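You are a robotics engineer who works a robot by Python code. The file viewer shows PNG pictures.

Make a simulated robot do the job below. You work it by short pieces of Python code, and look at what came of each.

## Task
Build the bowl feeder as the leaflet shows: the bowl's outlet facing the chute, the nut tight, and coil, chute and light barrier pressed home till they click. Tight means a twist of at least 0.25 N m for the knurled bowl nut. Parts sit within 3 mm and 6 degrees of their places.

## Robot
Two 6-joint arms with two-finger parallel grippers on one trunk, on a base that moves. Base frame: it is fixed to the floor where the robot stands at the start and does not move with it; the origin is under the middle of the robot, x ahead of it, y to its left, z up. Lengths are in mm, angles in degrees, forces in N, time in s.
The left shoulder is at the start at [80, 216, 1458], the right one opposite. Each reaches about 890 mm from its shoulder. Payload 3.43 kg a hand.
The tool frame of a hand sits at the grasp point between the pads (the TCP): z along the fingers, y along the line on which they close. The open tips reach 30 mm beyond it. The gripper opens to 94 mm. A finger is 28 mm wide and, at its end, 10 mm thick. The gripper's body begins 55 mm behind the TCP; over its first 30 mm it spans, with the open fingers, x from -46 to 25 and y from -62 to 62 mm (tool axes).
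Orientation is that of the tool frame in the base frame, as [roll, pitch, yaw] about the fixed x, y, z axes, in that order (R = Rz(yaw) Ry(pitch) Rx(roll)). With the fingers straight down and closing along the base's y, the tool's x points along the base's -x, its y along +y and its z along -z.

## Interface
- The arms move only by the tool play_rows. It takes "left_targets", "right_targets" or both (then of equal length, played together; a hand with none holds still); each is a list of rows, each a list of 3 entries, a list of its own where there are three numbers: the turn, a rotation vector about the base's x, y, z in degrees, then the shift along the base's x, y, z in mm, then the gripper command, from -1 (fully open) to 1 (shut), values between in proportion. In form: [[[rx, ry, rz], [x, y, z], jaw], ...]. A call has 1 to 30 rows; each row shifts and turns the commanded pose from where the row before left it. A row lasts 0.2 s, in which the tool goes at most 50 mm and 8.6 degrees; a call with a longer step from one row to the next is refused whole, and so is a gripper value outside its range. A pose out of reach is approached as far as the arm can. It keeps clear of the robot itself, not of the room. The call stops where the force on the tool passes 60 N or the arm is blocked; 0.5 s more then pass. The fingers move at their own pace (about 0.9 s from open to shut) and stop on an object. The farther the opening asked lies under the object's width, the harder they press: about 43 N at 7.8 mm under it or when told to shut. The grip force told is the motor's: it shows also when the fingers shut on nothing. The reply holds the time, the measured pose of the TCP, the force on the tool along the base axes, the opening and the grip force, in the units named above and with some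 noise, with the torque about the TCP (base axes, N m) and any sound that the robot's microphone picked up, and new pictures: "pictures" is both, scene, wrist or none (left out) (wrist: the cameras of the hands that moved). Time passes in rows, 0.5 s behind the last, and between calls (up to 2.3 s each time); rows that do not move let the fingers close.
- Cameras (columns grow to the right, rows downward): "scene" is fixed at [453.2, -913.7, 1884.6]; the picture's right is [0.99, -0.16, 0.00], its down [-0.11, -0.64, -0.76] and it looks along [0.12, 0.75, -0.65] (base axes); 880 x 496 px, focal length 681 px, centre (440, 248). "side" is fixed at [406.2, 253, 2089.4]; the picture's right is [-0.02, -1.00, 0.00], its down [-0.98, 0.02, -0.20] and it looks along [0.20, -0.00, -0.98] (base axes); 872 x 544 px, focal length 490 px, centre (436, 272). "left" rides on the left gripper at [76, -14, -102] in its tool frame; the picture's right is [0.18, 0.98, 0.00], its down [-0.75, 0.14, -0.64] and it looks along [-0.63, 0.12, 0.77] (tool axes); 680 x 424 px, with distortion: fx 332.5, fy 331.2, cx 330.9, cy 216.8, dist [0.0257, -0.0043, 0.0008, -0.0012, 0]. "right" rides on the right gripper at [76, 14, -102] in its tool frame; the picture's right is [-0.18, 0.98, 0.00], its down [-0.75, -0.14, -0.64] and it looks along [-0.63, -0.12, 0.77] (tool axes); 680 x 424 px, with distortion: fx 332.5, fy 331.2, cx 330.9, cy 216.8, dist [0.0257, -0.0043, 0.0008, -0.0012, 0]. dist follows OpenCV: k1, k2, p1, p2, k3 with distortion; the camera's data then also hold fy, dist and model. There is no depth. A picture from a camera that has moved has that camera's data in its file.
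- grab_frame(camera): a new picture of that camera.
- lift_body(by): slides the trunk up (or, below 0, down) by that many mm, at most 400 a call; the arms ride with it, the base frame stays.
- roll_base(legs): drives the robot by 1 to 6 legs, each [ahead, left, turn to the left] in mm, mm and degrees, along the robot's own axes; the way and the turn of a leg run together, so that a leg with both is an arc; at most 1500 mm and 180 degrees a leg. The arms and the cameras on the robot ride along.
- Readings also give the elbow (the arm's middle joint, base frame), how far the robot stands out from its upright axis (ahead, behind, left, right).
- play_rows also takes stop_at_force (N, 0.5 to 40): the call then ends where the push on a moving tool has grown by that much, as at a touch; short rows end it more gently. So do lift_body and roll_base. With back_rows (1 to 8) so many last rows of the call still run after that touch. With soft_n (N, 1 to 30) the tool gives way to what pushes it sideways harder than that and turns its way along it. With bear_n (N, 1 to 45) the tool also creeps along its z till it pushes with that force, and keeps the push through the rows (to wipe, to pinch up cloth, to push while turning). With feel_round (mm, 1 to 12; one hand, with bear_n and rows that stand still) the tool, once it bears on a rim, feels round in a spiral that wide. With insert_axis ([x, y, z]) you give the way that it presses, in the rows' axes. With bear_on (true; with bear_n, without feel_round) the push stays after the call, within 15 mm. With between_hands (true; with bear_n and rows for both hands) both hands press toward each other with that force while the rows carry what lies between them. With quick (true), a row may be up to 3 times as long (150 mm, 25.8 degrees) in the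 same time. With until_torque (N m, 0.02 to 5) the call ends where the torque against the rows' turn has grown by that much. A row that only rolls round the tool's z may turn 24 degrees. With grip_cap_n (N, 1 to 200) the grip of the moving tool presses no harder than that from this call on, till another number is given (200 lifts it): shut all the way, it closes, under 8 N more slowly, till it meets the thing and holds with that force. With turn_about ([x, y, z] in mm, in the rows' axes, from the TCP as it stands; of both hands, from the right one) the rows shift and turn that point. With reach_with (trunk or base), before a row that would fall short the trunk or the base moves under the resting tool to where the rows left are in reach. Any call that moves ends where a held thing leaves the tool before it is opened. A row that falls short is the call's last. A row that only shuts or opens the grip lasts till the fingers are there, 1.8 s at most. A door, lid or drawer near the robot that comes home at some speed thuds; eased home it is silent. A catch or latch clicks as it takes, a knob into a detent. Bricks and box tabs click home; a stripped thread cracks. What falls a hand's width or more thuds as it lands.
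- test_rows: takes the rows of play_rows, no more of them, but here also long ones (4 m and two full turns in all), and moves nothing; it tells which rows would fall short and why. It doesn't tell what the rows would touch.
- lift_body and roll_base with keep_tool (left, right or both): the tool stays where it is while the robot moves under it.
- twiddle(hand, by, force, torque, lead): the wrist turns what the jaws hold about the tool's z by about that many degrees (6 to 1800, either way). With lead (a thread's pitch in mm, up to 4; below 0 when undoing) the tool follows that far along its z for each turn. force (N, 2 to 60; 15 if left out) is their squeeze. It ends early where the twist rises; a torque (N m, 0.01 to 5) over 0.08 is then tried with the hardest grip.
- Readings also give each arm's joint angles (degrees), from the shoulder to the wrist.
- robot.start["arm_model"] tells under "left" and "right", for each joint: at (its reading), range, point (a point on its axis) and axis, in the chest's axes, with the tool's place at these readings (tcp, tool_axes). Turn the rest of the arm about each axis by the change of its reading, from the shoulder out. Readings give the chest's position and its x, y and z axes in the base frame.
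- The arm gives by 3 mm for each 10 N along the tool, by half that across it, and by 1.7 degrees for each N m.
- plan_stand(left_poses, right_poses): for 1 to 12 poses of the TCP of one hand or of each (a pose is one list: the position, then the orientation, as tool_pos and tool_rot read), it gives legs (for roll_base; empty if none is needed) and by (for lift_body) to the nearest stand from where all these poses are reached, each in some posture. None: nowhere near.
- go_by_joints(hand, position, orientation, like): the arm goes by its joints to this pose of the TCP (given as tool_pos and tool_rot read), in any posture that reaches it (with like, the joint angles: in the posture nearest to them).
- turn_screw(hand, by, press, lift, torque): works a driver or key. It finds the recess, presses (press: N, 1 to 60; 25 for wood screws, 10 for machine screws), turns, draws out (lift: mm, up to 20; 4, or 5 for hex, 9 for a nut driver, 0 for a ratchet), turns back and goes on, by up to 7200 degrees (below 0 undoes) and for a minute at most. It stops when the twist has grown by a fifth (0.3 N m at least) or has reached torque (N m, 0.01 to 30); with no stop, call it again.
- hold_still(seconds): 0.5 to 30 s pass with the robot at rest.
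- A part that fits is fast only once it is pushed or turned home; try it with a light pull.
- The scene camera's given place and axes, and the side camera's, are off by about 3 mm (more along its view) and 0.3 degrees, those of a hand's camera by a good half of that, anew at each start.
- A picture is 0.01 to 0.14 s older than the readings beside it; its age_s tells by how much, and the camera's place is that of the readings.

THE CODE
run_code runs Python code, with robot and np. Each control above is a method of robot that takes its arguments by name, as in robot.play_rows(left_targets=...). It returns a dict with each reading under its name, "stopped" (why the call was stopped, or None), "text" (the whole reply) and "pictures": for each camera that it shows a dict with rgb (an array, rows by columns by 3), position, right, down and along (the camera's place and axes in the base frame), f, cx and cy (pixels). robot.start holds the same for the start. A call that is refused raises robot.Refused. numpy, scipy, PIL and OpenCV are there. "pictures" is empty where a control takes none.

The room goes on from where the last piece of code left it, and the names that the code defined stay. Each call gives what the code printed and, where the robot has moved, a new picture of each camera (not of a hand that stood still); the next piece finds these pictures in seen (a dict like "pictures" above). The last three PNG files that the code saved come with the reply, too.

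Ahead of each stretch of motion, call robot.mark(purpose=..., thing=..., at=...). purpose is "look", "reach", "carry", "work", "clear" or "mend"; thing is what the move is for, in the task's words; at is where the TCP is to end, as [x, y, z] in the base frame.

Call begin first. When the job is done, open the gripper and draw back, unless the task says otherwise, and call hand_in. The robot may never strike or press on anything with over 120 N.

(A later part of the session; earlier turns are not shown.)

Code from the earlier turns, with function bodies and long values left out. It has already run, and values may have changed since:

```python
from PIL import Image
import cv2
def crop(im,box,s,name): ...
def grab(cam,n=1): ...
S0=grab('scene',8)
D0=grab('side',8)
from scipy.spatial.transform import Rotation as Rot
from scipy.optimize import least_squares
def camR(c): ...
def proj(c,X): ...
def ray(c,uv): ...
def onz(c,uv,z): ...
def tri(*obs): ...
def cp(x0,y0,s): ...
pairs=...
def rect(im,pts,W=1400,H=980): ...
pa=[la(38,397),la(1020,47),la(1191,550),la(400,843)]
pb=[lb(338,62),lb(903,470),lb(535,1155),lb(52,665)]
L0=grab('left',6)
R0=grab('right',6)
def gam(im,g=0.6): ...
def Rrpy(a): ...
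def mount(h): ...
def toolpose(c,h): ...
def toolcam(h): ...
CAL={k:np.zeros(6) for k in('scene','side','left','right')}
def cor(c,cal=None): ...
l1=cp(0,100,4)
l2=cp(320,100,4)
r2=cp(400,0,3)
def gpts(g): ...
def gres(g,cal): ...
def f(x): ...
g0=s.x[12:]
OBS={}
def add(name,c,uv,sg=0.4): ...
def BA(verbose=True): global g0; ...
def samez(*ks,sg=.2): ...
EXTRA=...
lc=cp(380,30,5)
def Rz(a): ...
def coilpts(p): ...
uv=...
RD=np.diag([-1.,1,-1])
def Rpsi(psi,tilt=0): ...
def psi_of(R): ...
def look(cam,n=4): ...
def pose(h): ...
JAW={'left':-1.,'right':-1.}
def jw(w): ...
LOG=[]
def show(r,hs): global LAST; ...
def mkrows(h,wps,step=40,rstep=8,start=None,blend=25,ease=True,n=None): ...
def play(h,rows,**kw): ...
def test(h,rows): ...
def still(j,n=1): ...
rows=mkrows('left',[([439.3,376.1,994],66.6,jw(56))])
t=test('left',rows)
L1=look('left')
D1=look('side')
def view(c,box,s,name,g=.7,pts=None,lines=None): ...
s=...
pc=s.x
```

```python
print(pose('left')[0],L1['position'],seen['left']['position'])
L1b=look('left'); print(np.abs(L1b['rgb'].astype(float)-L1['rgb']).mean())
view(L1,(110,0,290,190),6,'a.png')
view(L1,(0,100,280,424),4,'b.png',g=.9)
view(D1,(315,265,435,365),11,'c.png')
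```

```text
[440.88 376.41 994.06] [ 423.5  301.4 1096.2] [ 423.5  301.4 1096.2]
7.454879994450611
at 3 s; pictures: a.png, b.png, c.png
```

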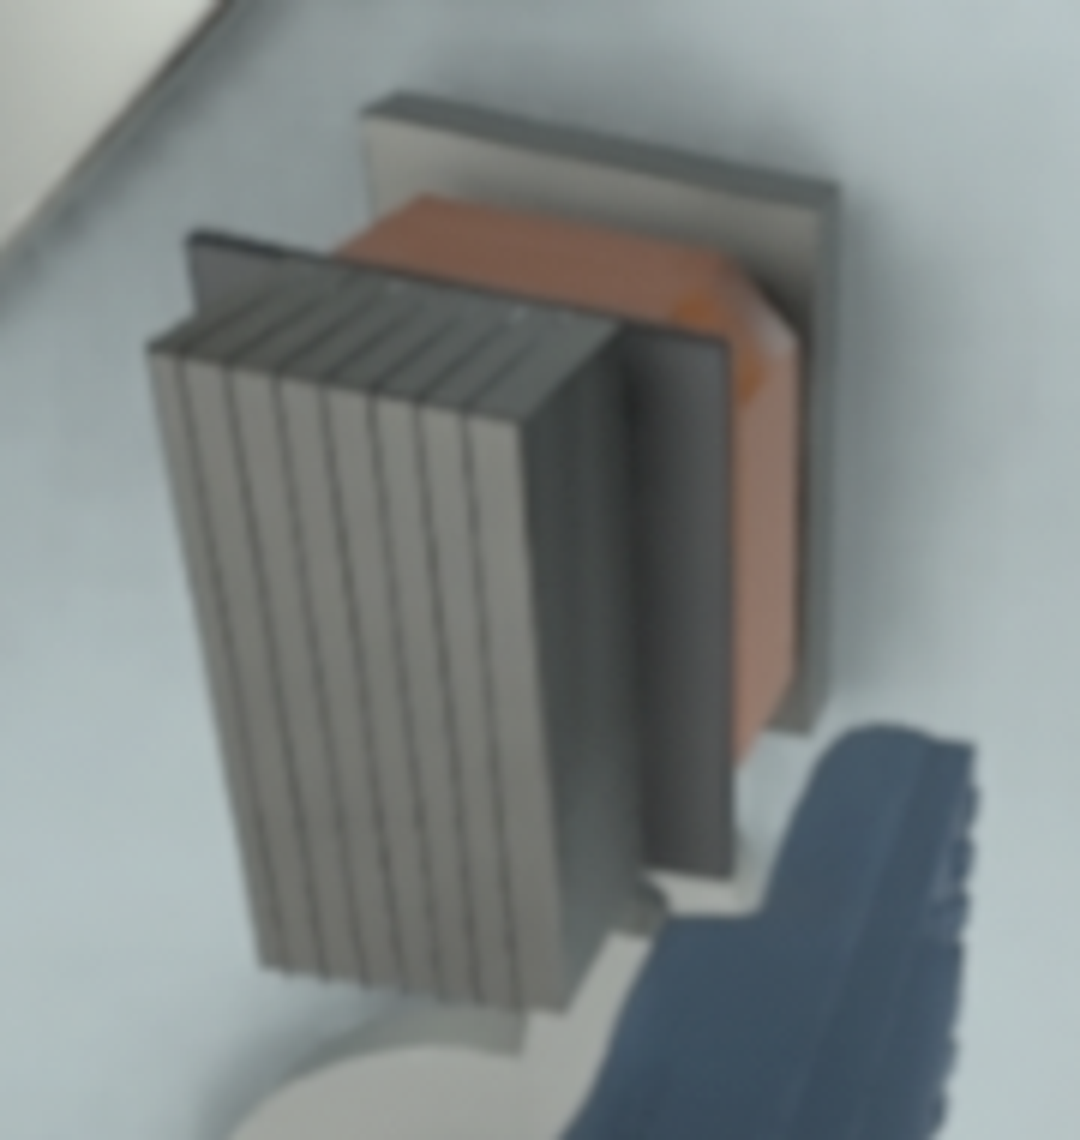

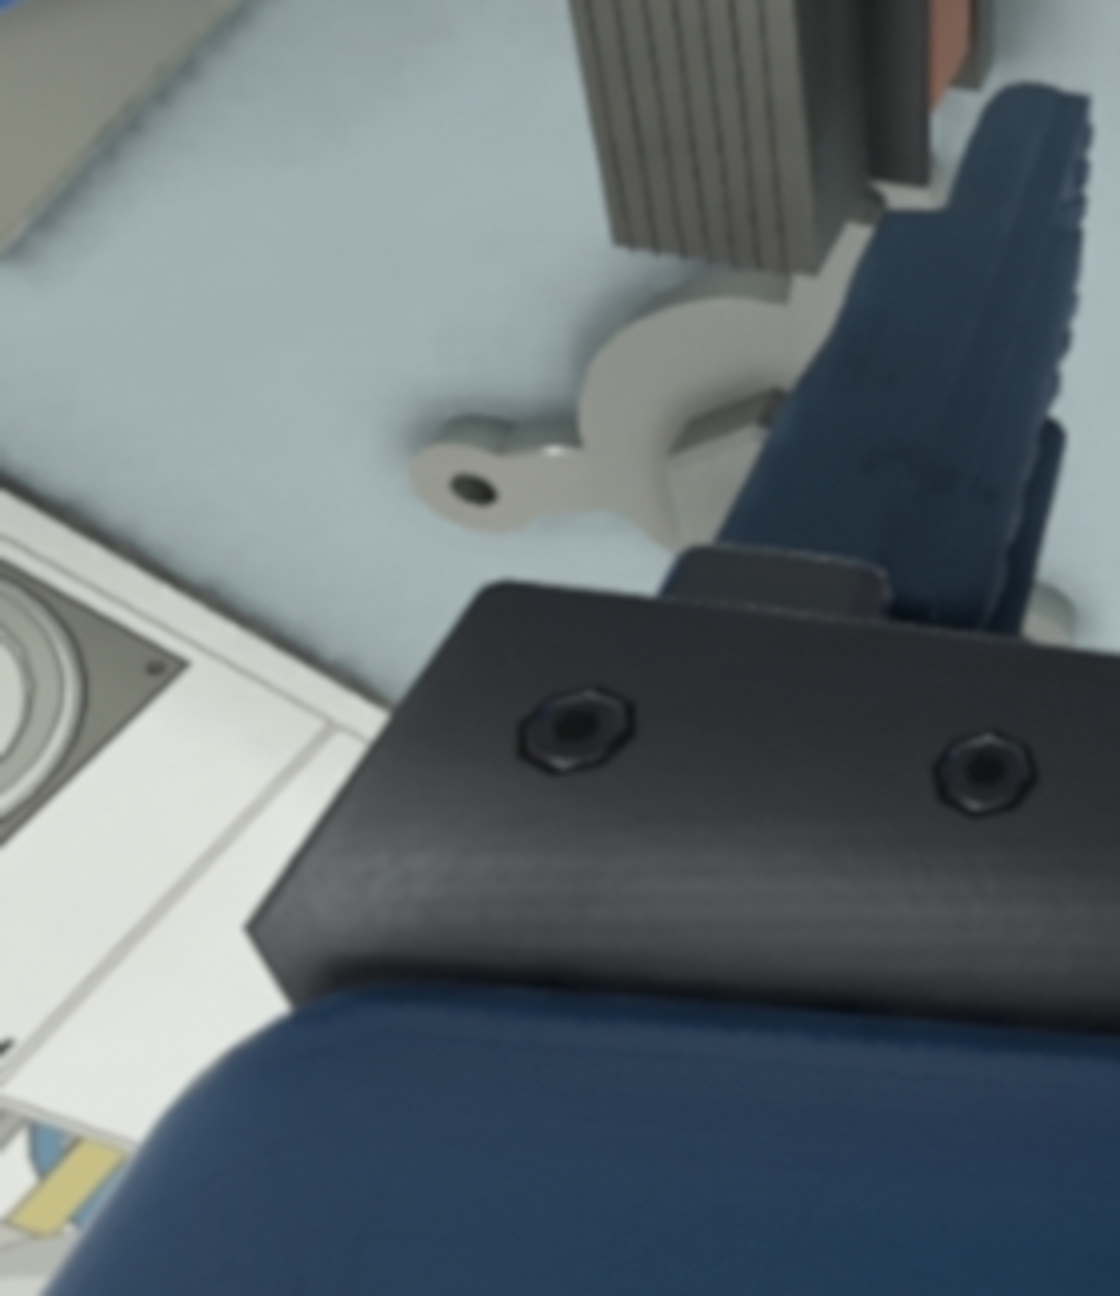

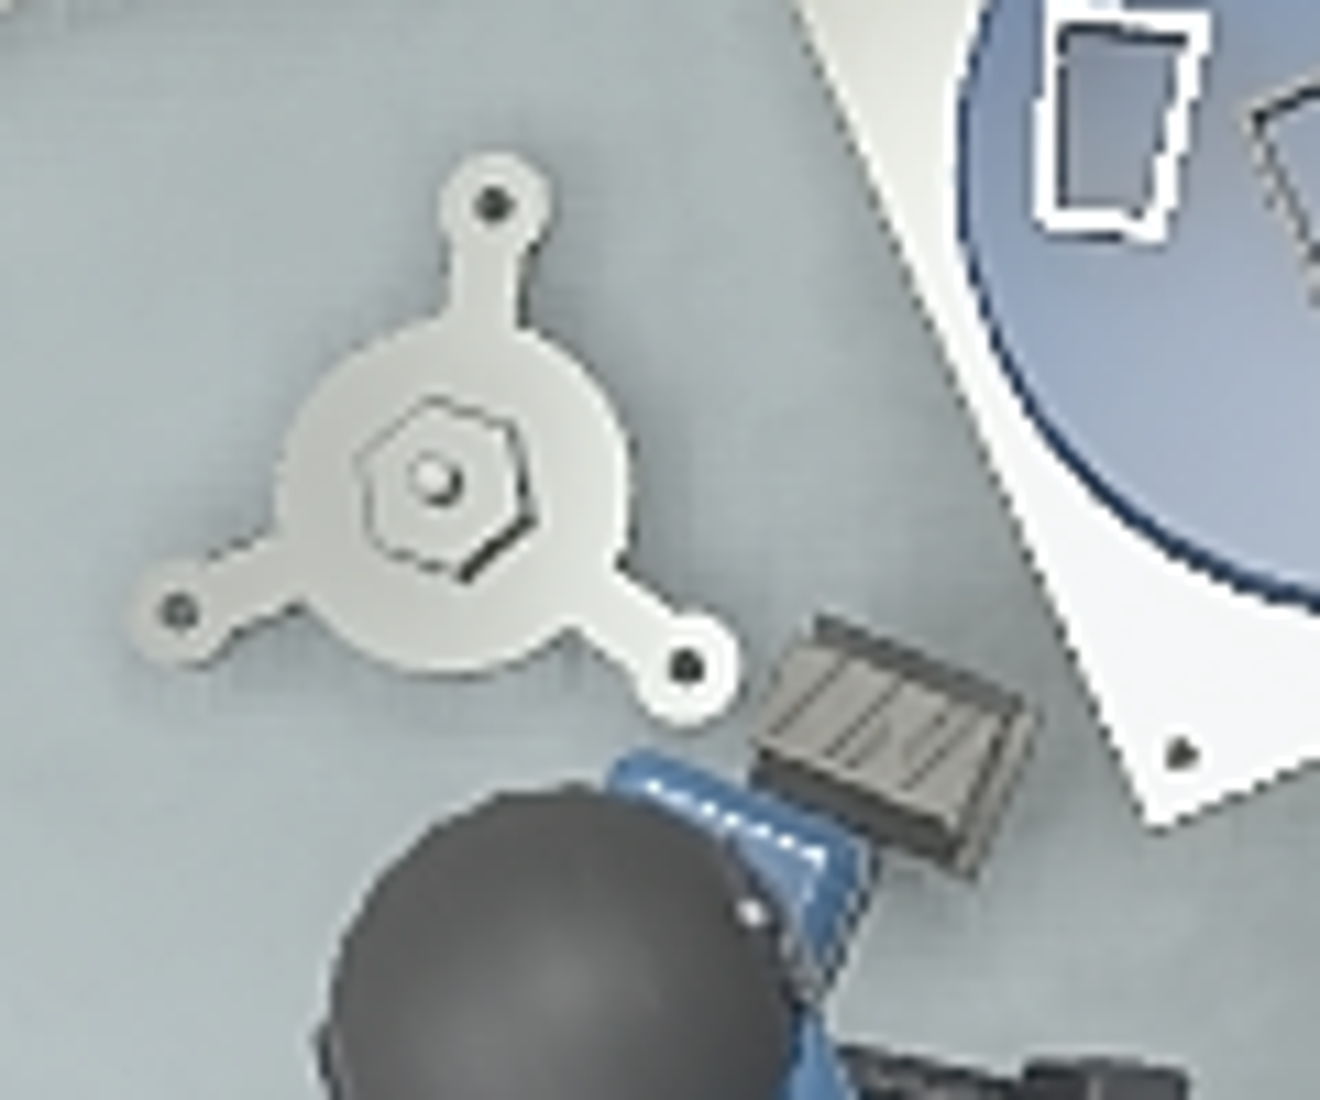

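```python
k1=cp(110,0,6); k2=cp(0,100,4); k3=cp(315,265,11)
add('sp hole1',L1,k2(473,489),.8)
add('plate screw nl',L0,l1(1189,263),.8); add('plate screw nl',D1,k3(1181,753),.3)
add('plate c nl',L0,l1(1240,186),.9); add('plate c nl',D1,k3(1153,836),.5)
EXTRA+=[samez('plate screw near','plate screw nl'),samez('plate c near','plate c nl')]
W=BA(['sp ','plate'])
def coilpts2(p):
    x,y,yaw,z0,a,b,hf,c,d,zt,e,g,zf=p
    L=[[-c,d,zt],[c,d,zt],[c,-d,zt],[-c,-d,zt],[-e,g,zf],[e,g,zf],[-e,-g,zf],[-a,b,0],[-a,b,hf],[-a,-b,0],[-a,-b,hf],[a,b,hf]]
    return np.array(L)@Rz(yaw).T+[x,y,z0]
uv2=np.array([k1(*q) for q in[(522,424),(567,1012),(258,966),(147,349),(727,347),(733,878),(185,241),(842,185),(820,209),(400,91),(361,112),(809,737)]])
for z0 in (878,880,882):
    def f(p):
        q=p[:13].copy(); q[:3]=p[13:]
        return np.r_[(proj(cor(L0),coilpts(p[:13]))-uv).ravel(),(proj(cor(L1),coilpts2(q))-uv2).ravel(),(p[3]-z0)*10]
    s=least_squares(f,np.r_[pc,505,342,66]); q=s.x[:13].copy(); q[:3]=s.x[13:]; print(q,np.abs(s.fun).max(), (proj(cor(D1),coilpts2(q)[[0,1,2,3,8,10]])-[315,265]).ravel()*11)
```

```text
scene [ 0.07  0.98  3.49  0.17 -0.26 -0.07] [2.49 2.46 3.24 0.1  0.1  0.13]
side [ 0.49 -0.77  2.71 -0.08 -0.02 -0.01] [2.55 2.48 2.47 0.12 0.12 0.11]
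left [-1.1  -0.79  0.04 -0.06  0.01 -0.01] [0.23 0.68 1.02 0.11 0.09 0.05]
right [ 1.13 -1.87  1.83  0.02  0.02 -0.02] [0.24 0.68 1.01 0.12 0.09 0.05]
g [ 23.92 -63.71  39.01  21.42  13.72  28.49  47.34]
sp hole1 [632.99 436.17 889.02] [0.99 0.95 1.58] sc0.2 si0.1 le0.4
sp hole2 [542.5  504.78 888.97] [0.93 1.09 1.58] sc0.2 si0.2 le0.1
sp hole3 [527.67 392.27 889.02] [0.89 0.87 1.58] sc0.1 si0.1 le0.7
sp stud [567.56 444.53 917.68] [1.24 1.61 2.46] sc0.2 si0.2
plate screw far [760.39 178.75 887.66] [1.12 0.84 1.3 ] sc0.2 si0.1
plate screw near [581.05 103.94 887.69] [0.76 0.44 1.29] sc0.0 si0.2 le0.3 ri0.9
plate c far [800.57 115.06 884.84] [1.46 1.31 1.59] sc0.1 si0.2
plate c near [598.87  30.97 884.84] [1.08 0.81 1.59] sc0.2 si0.2 ri0.5
plate screw nl [506.09 282.94 887.68] [0.79 0.56 1.3 ] le0.1 si0.0
plate c nl [489.66 289.9  884.85] [1.01 0.63 1.6 ] le0.6 si0.6
[508.62 346.69  66.61 878.    26.23  20.03   9.99  23.95  12.19  72.81  23.8   19.99  46.89] 1.0313399443226956 [ 951.8   821.05  741.52  734.72  787.38  627.09  996.94  712.72  967.02  878.03 1037.19  709.06]
[507.85 346.27  66.61 880.    25.99  19.84   9.9   23.73  12.08  72.15  23.59  19.81  46.46] 1.0360834515236945 [ 952.67  823.4   744.04  737.75  789.52  630.94  997.45  715.91  967.73  879.84 1037.37  712.11]
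[507.07 345.85  66.61 882.    25.75  19.66   9.81  23.51  11.97  71.49  23.37  19.62  46.04] 1.04091725656221 [ 953.53  825.76  746.55  740.77  791.67  634.8   997.96  719.11  968.44  881.65 1037.55  715.17]
at 3 s; pictures: none, as the robot has not moved
```

```python
robot.mark(purpose='reach',thing='coil',at=[508,346,959])
rows=mkrows('left',[([508.3,346.5,994],66.6,None),([508.3,346.5,959],66.6,jw(48))],step=20,blend=10)
play('left',rows)
L2=look('left')
pcoil=np.array([508.25,346.5,66.61,879,26.1,19.93,9.95,23.85,12.1,72.5,23.7,19.9,46.7])
view(L2,(220,30,460,300),5,'a.png',pts=coilpts2(pcoil))
```

```text
left cam-pose [507.78 345.15 959.38] psi 66.50 zax [-0.27  0.05] | read [508.1, 343.6, 958.8] F [-0.3, -0.2, -1.4] T [-0.02, -0.01, 0.0] w 48.1 g 0.0 q [16.9, 15.2, 0.0, 89.8, -0.1, -105.2, 49.7]
t 4.5 stopped None chest [-0.5, -0.2, 1458.5] ["left joints allow a turn about the tool's z of: [220.0, -120.0]"]
at 4 s; pictures: scene, left, side, a.png
```

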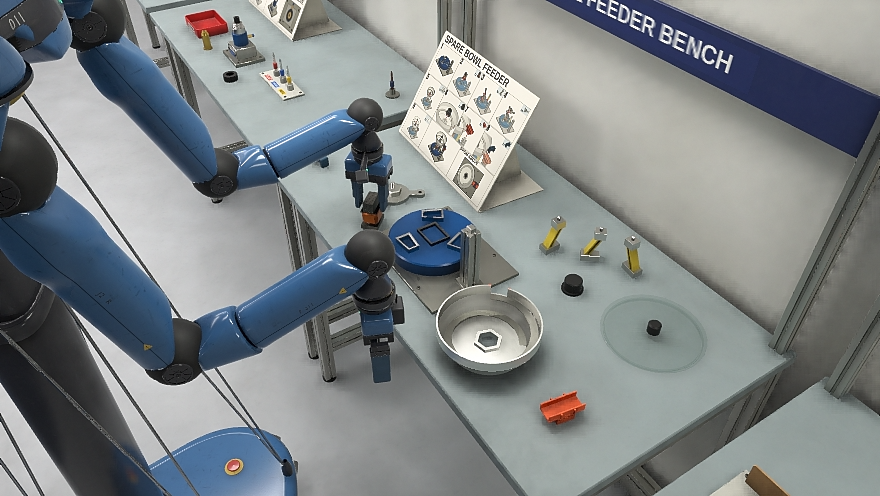

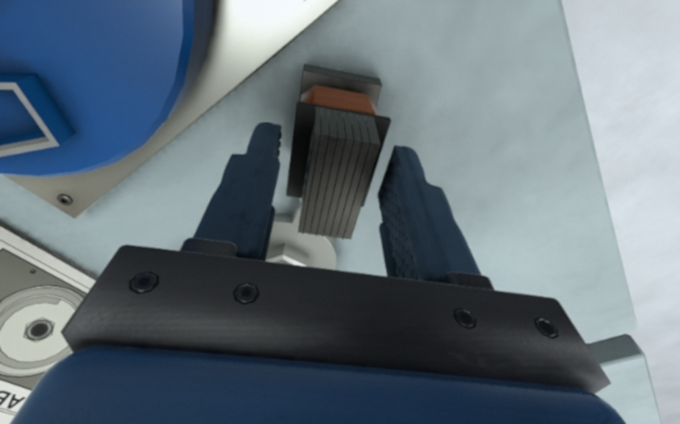

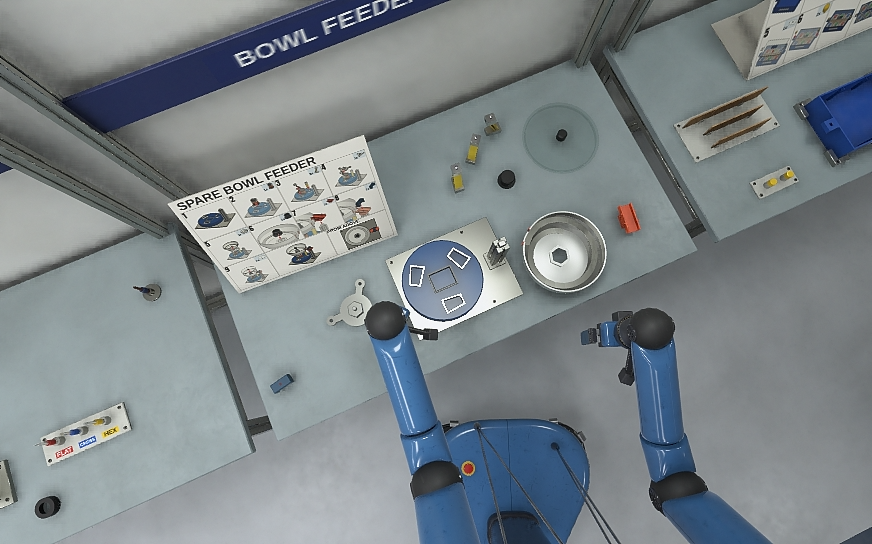

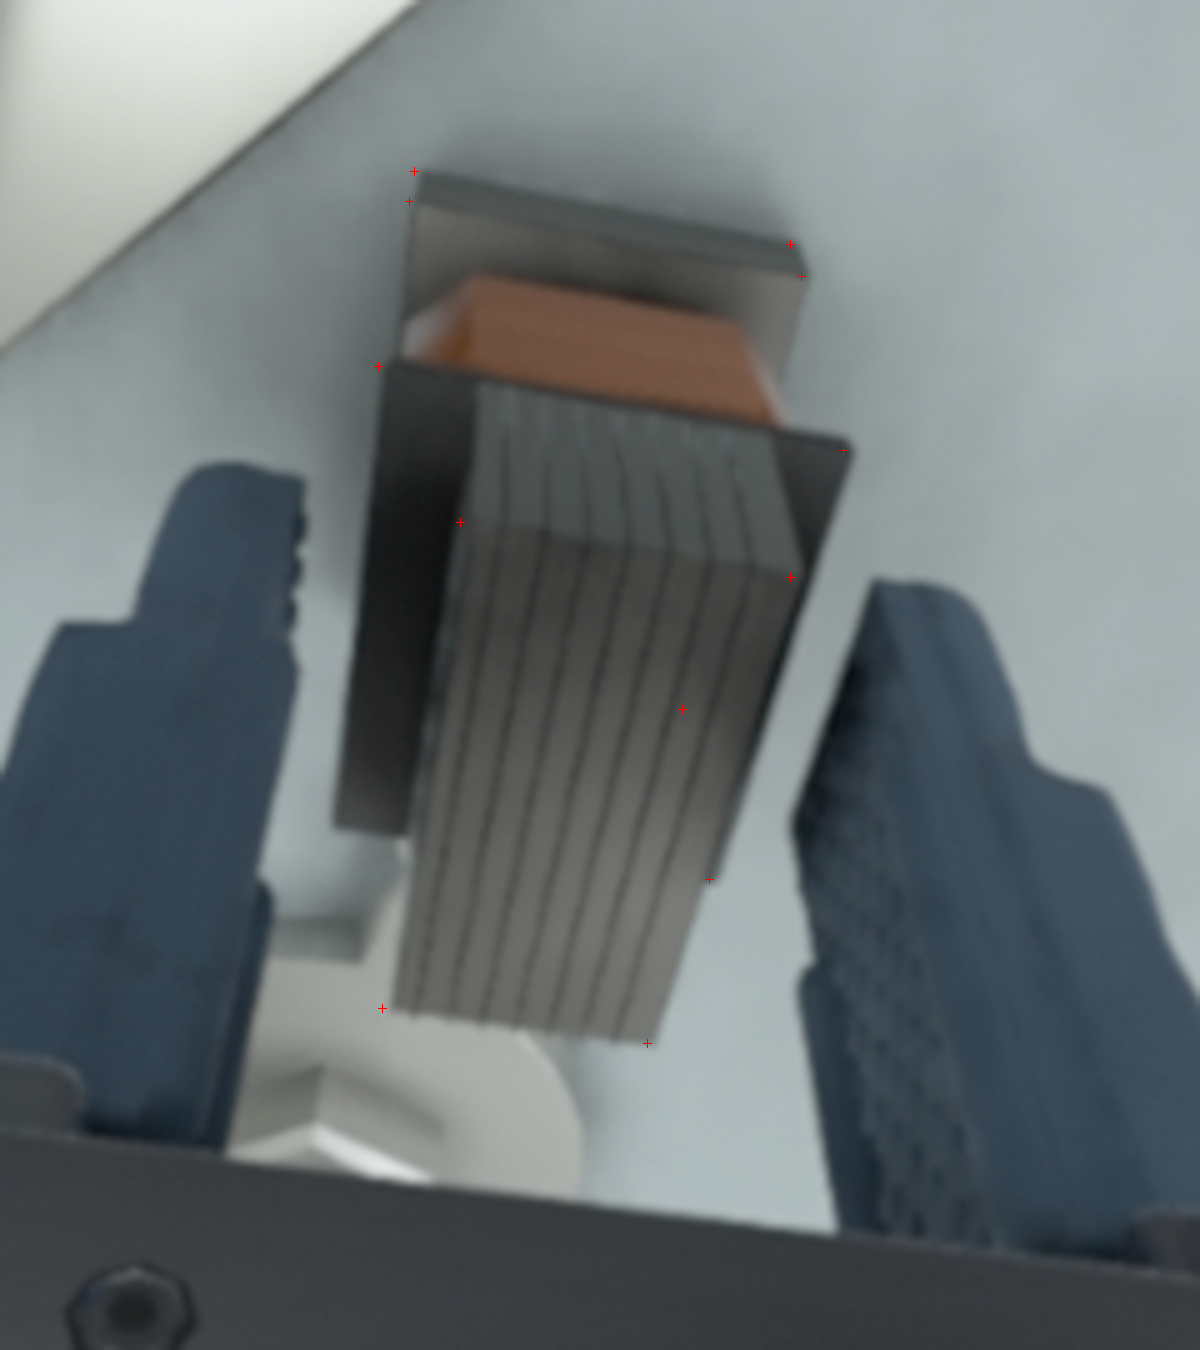

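```python
rawpose=lambda h: toolpose(robot.grab_frame(camera=h)['pictures'][h],h)
EST={'left':[np.array([507.6,344.9,959.1]),Rpsi(66.55),.15],'right':[np.array([479.1,-135.3,999.5]),Rpsi(0),.15]}
def pose(h): return EST[h][0].copy(),EST[h][1].copy()
def predict(h,rows,q=.08):
    p,R,v=EST[h]
    for rv,d,j in rows: p=p+d; R=Rot.from_rotvec(np.radians(rv)).as_matrix()@R
    EST[h]=[p,R,v+q]
def show(r,hs):
    global LAST; LAST=r
    for h in hs:
        p,R=rawpose(h); pr=np.array(r[h+'_tool_pos']); Rr=Rrpy(r[h+'_tool_rot']); LOG.append((h,pr,Rr,p,R,EST[h][0].copy()))
        m=(p+pr)/2; Rm=Rot.from_matrix([R,Rr]).mean().as_matrix(); e,Re,v=EST[h]
        dr=Rot.from_matrix(Rm@Re.T).as_rotvec()
        if np.linalg.norm(m-e)>2 or np.degrees(np.linalg.norm(dr))>.6: v=100
        k=v/(v+.15); EST[h]=[e+k*(m-e),Rot.from_rotvec(dr*k).as_matrix()@Re,(1-k)*v]
        print(h,'est',EST[h][0],'psi %.2f'%psi_of(EST[h][1]),'zax',np.degrees(EST[h][1][:2,2]),'| pred',e,'cam',p,'read',pr,'\n   F',r[h+'_contact_force'],'T',r[h+'_torque'],'w',r[h+'_width'],'g',r[h+'_grasp_force'],'q',r[h+'_joint angles'])
    extra=[l for l in r['text'].split('\n') if not l.startswith(('left_','right_','chest','stands','robot x','trunk','time'))]
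    print('t',r['time'],'stopped',r['stopped'],'chest',r['chest position'],extra)
def play(h,rows,**kw):
    for i in range(0,len(rows),30):
        r=robot.play_rows(**{h+'_targets':rows[i:i+30]},**kw); JAW[h]=rows[i:i+30][-1][2]; predict(h,rows[i:i+30])
        if r['stopped'] or 'bear_n' in kw or 'soft_n' in kw: EST[h][2]=100
        if r['stopped']: break
    show(r,[h]); return r
play('left',still(1))
L3=look('left')
rows=mkrows('left',[([517,338,1012],68,None),([560,298,1034],84,None),([632.5,230,1030],112.7,None)],step=30,blend=15)
t=test('left',rows)
if 'every row' in t['text'] and 19<LAST['left_width']<26:
    robot.mark(purpose='carry',thing='coil',at=[632,230,1000])
    play('left',rows)
L4=look('left')
view(L4,(170,0,510,240),4,'a.png',pts=[W['coilseat %d'%i] for i in (1,2,3,4)])
view(L4,(0,0,680,424),2,'b.png')
```

```text
left est [507.5  344.57 958.89] psi 66.54 zax [-0.19  0.03] | pred [507.6 344.9 959.1] cam [507.28 345.12 959.  ] read [507.6 343.6 958.5] 
   F [-0.4, 0.4, 0.5] T [-0.02, -0.01, 0.04] w 40.0 g 43.1 q [16.9, 15.1, 0.0, 89.8, -0.1, -105.2, 49.7]
t 5.5 stopped None chest [-0.6, -0.3, 1458.5] ["left joints allow a turn about the tool's z of: [220.0, -120.0]"]
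9 rows: every row is in reach
at 6 s; pictures: scene, left, side, a.png, b.png
```

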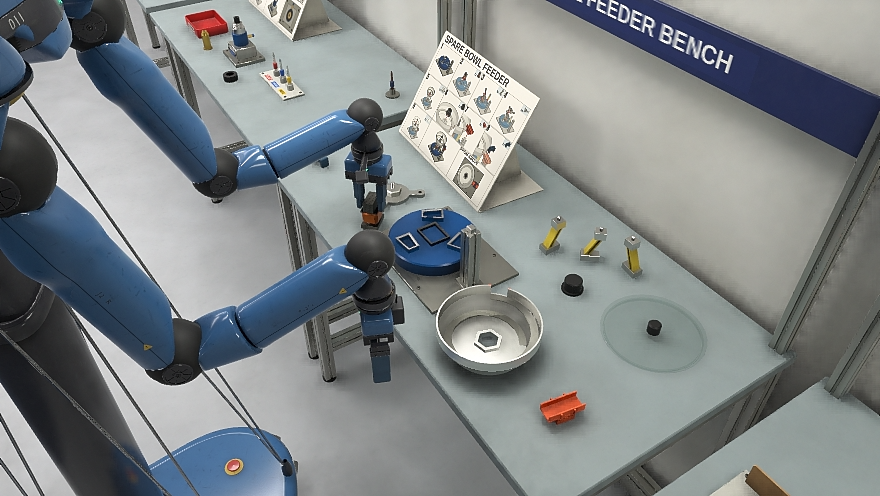

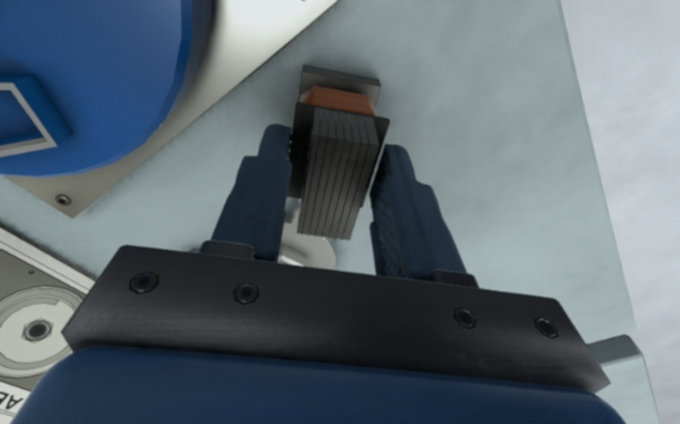

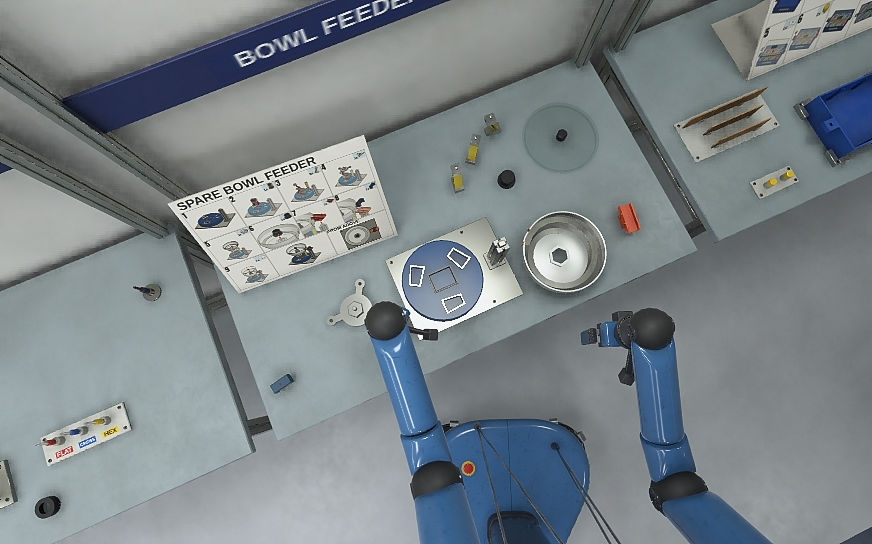

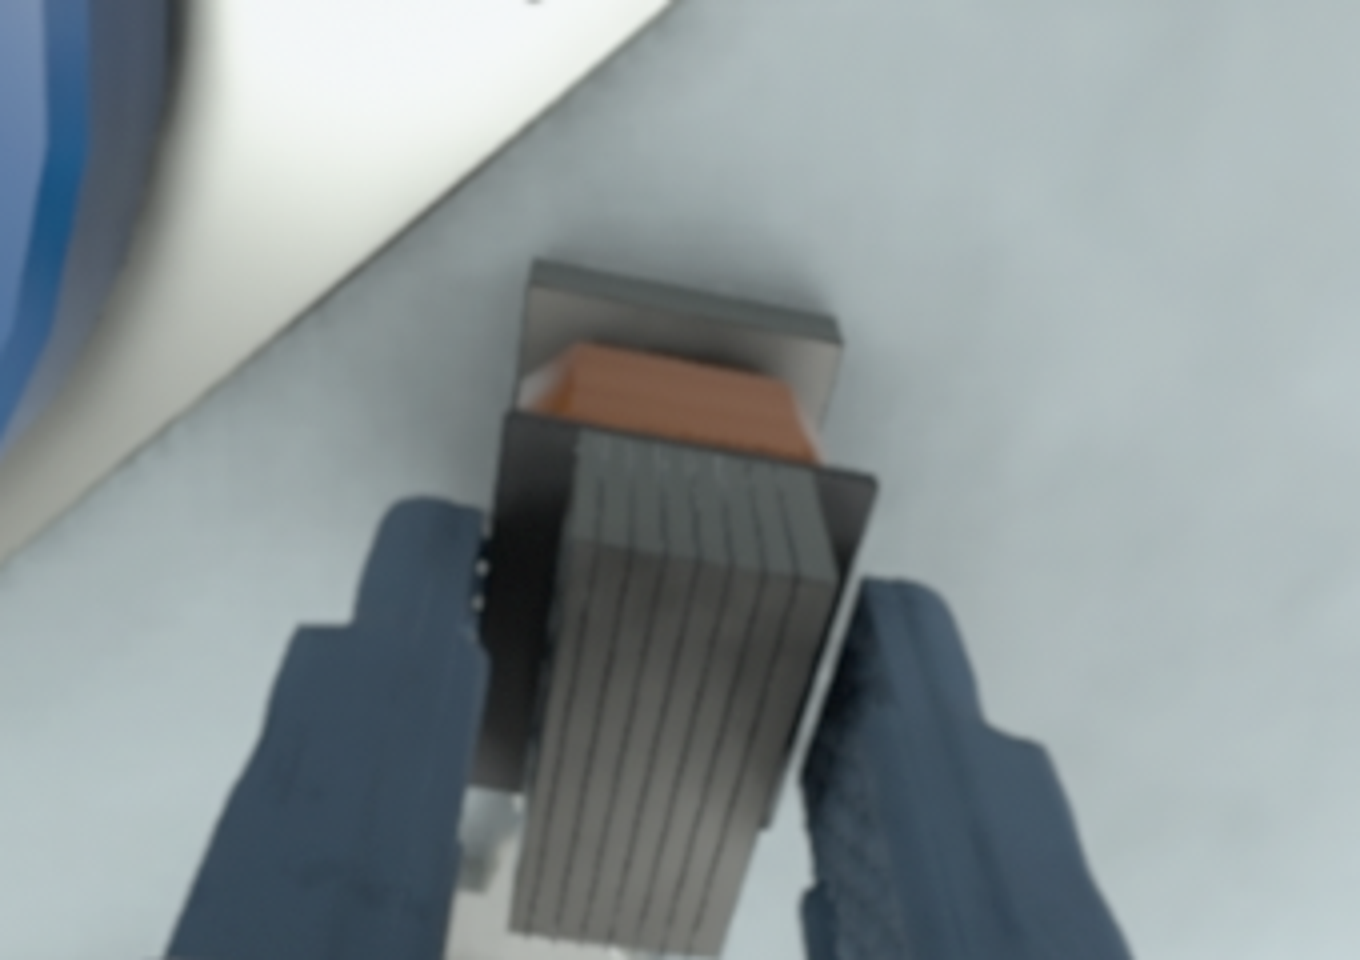

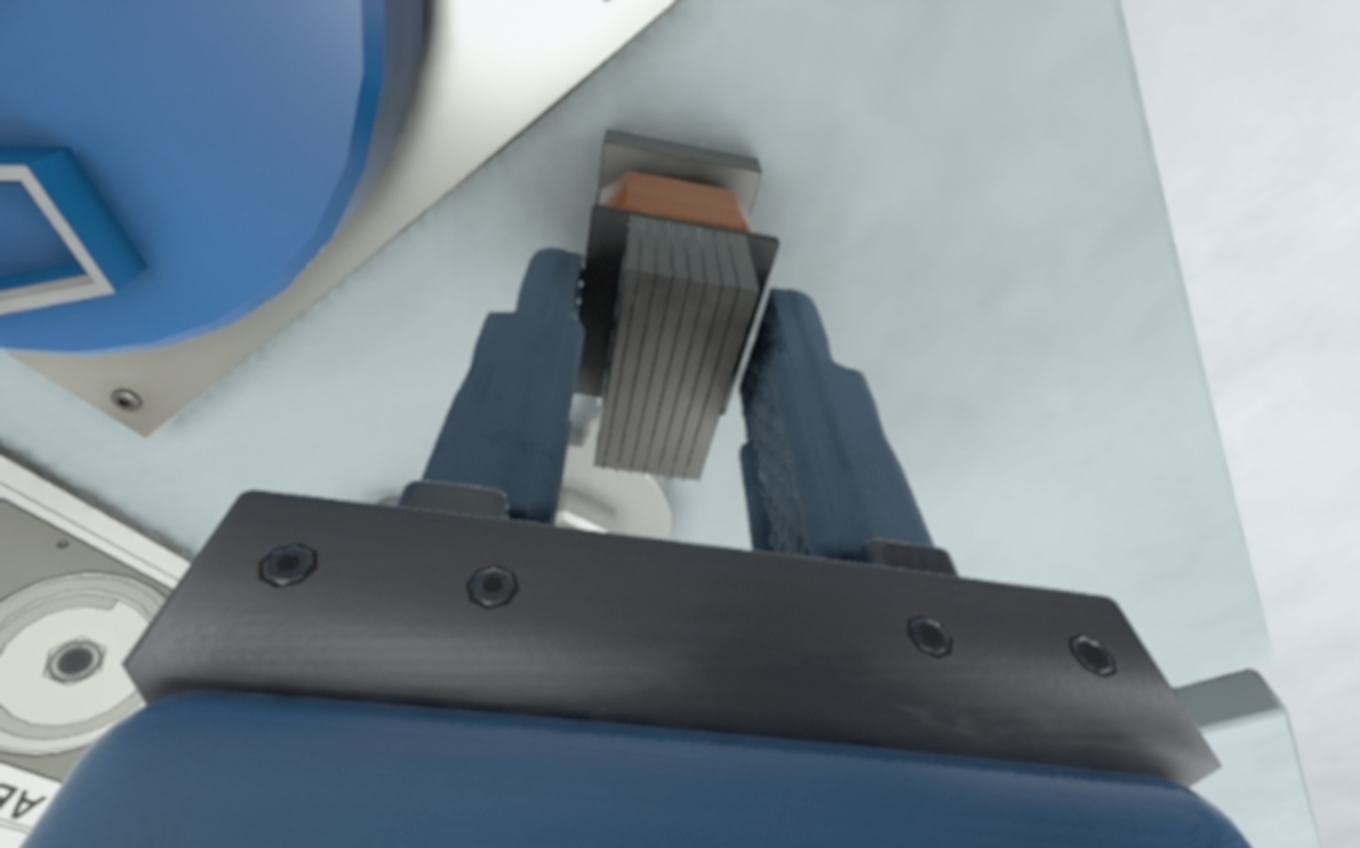

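```python
robot.mark(purpose='mend',thing='coil',at=[508,346,945])
p,R=pose('left'); d=np.array([508.1,346.2,945])-p
rows=still(jw(48))+[[[0,0,0],(d/2).tolist(),jw(48)]]*2+still(jw(48))+still(1)
play('left',rows)
L3=look('left')
rows=mkrows('left',[([515,340,1000],68,None),([560,298,1020],84,None),([632.5,230,1016],112.7,None)],step=30,blend=15)
t=test('left',rows)
if 'every row' in t['text'] and 36<LAST['left_width']<42:
    robot.mark(purpose='carry',thing='coil',at=[632,230,986])
    play('left',rows)
L4=look('left')
view(L4,(170,0,510,240),4,'a.png',pts=[W['coilseat %d'%i] for i in (1,2,3,4)])
view(L4,(0,0,680,424),2,'b.png')
```

```text
left est [507.48 346.79 944.77] psi 66.56 zax [-0.16 -0.  ] | pred [508.1 346.2 945. ] cam [507.35 347.6  944.95] read [506.5 347.  944.2] 
   F [-0.3, -0.7, 0.4] T [-0.03, 0.0, -0.03] w 40.0 g 43.0 q [17.1, 14.8, 0.0, 87.7, 0.0, -102.6, 49.5]
t 8.7 stopped None chest [-0.3, -0.2, 1458.5] ["left joints allow a turn about the tool's z of: [220.0, -120.0]"]
9 rows: every row is in reach
left est [ 633.2   229.99 1015.97] psi 112.68 zax [-0.01  0.02] | pred [ 632.5  230.  1016. ] cam [ 634.2   229.75 1016.29] read [ 633.5  230.2 1015.6] 
   F [-0.8, -0.2, -6.3] T [0.02, -0.01, 0.03] w 40.0 g 43.0 q [1.5, 34.4, 0.0, 69.6, 0.0, -103.9, 111.1]
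t 11.0 stopped None chest [1.0, -0.3, 1458.1] ["left joints allow a turn about the tool's z of: [280.0, -60.0]"]
at 11 s; pictures: scene, left, side, a.png, b.png
```

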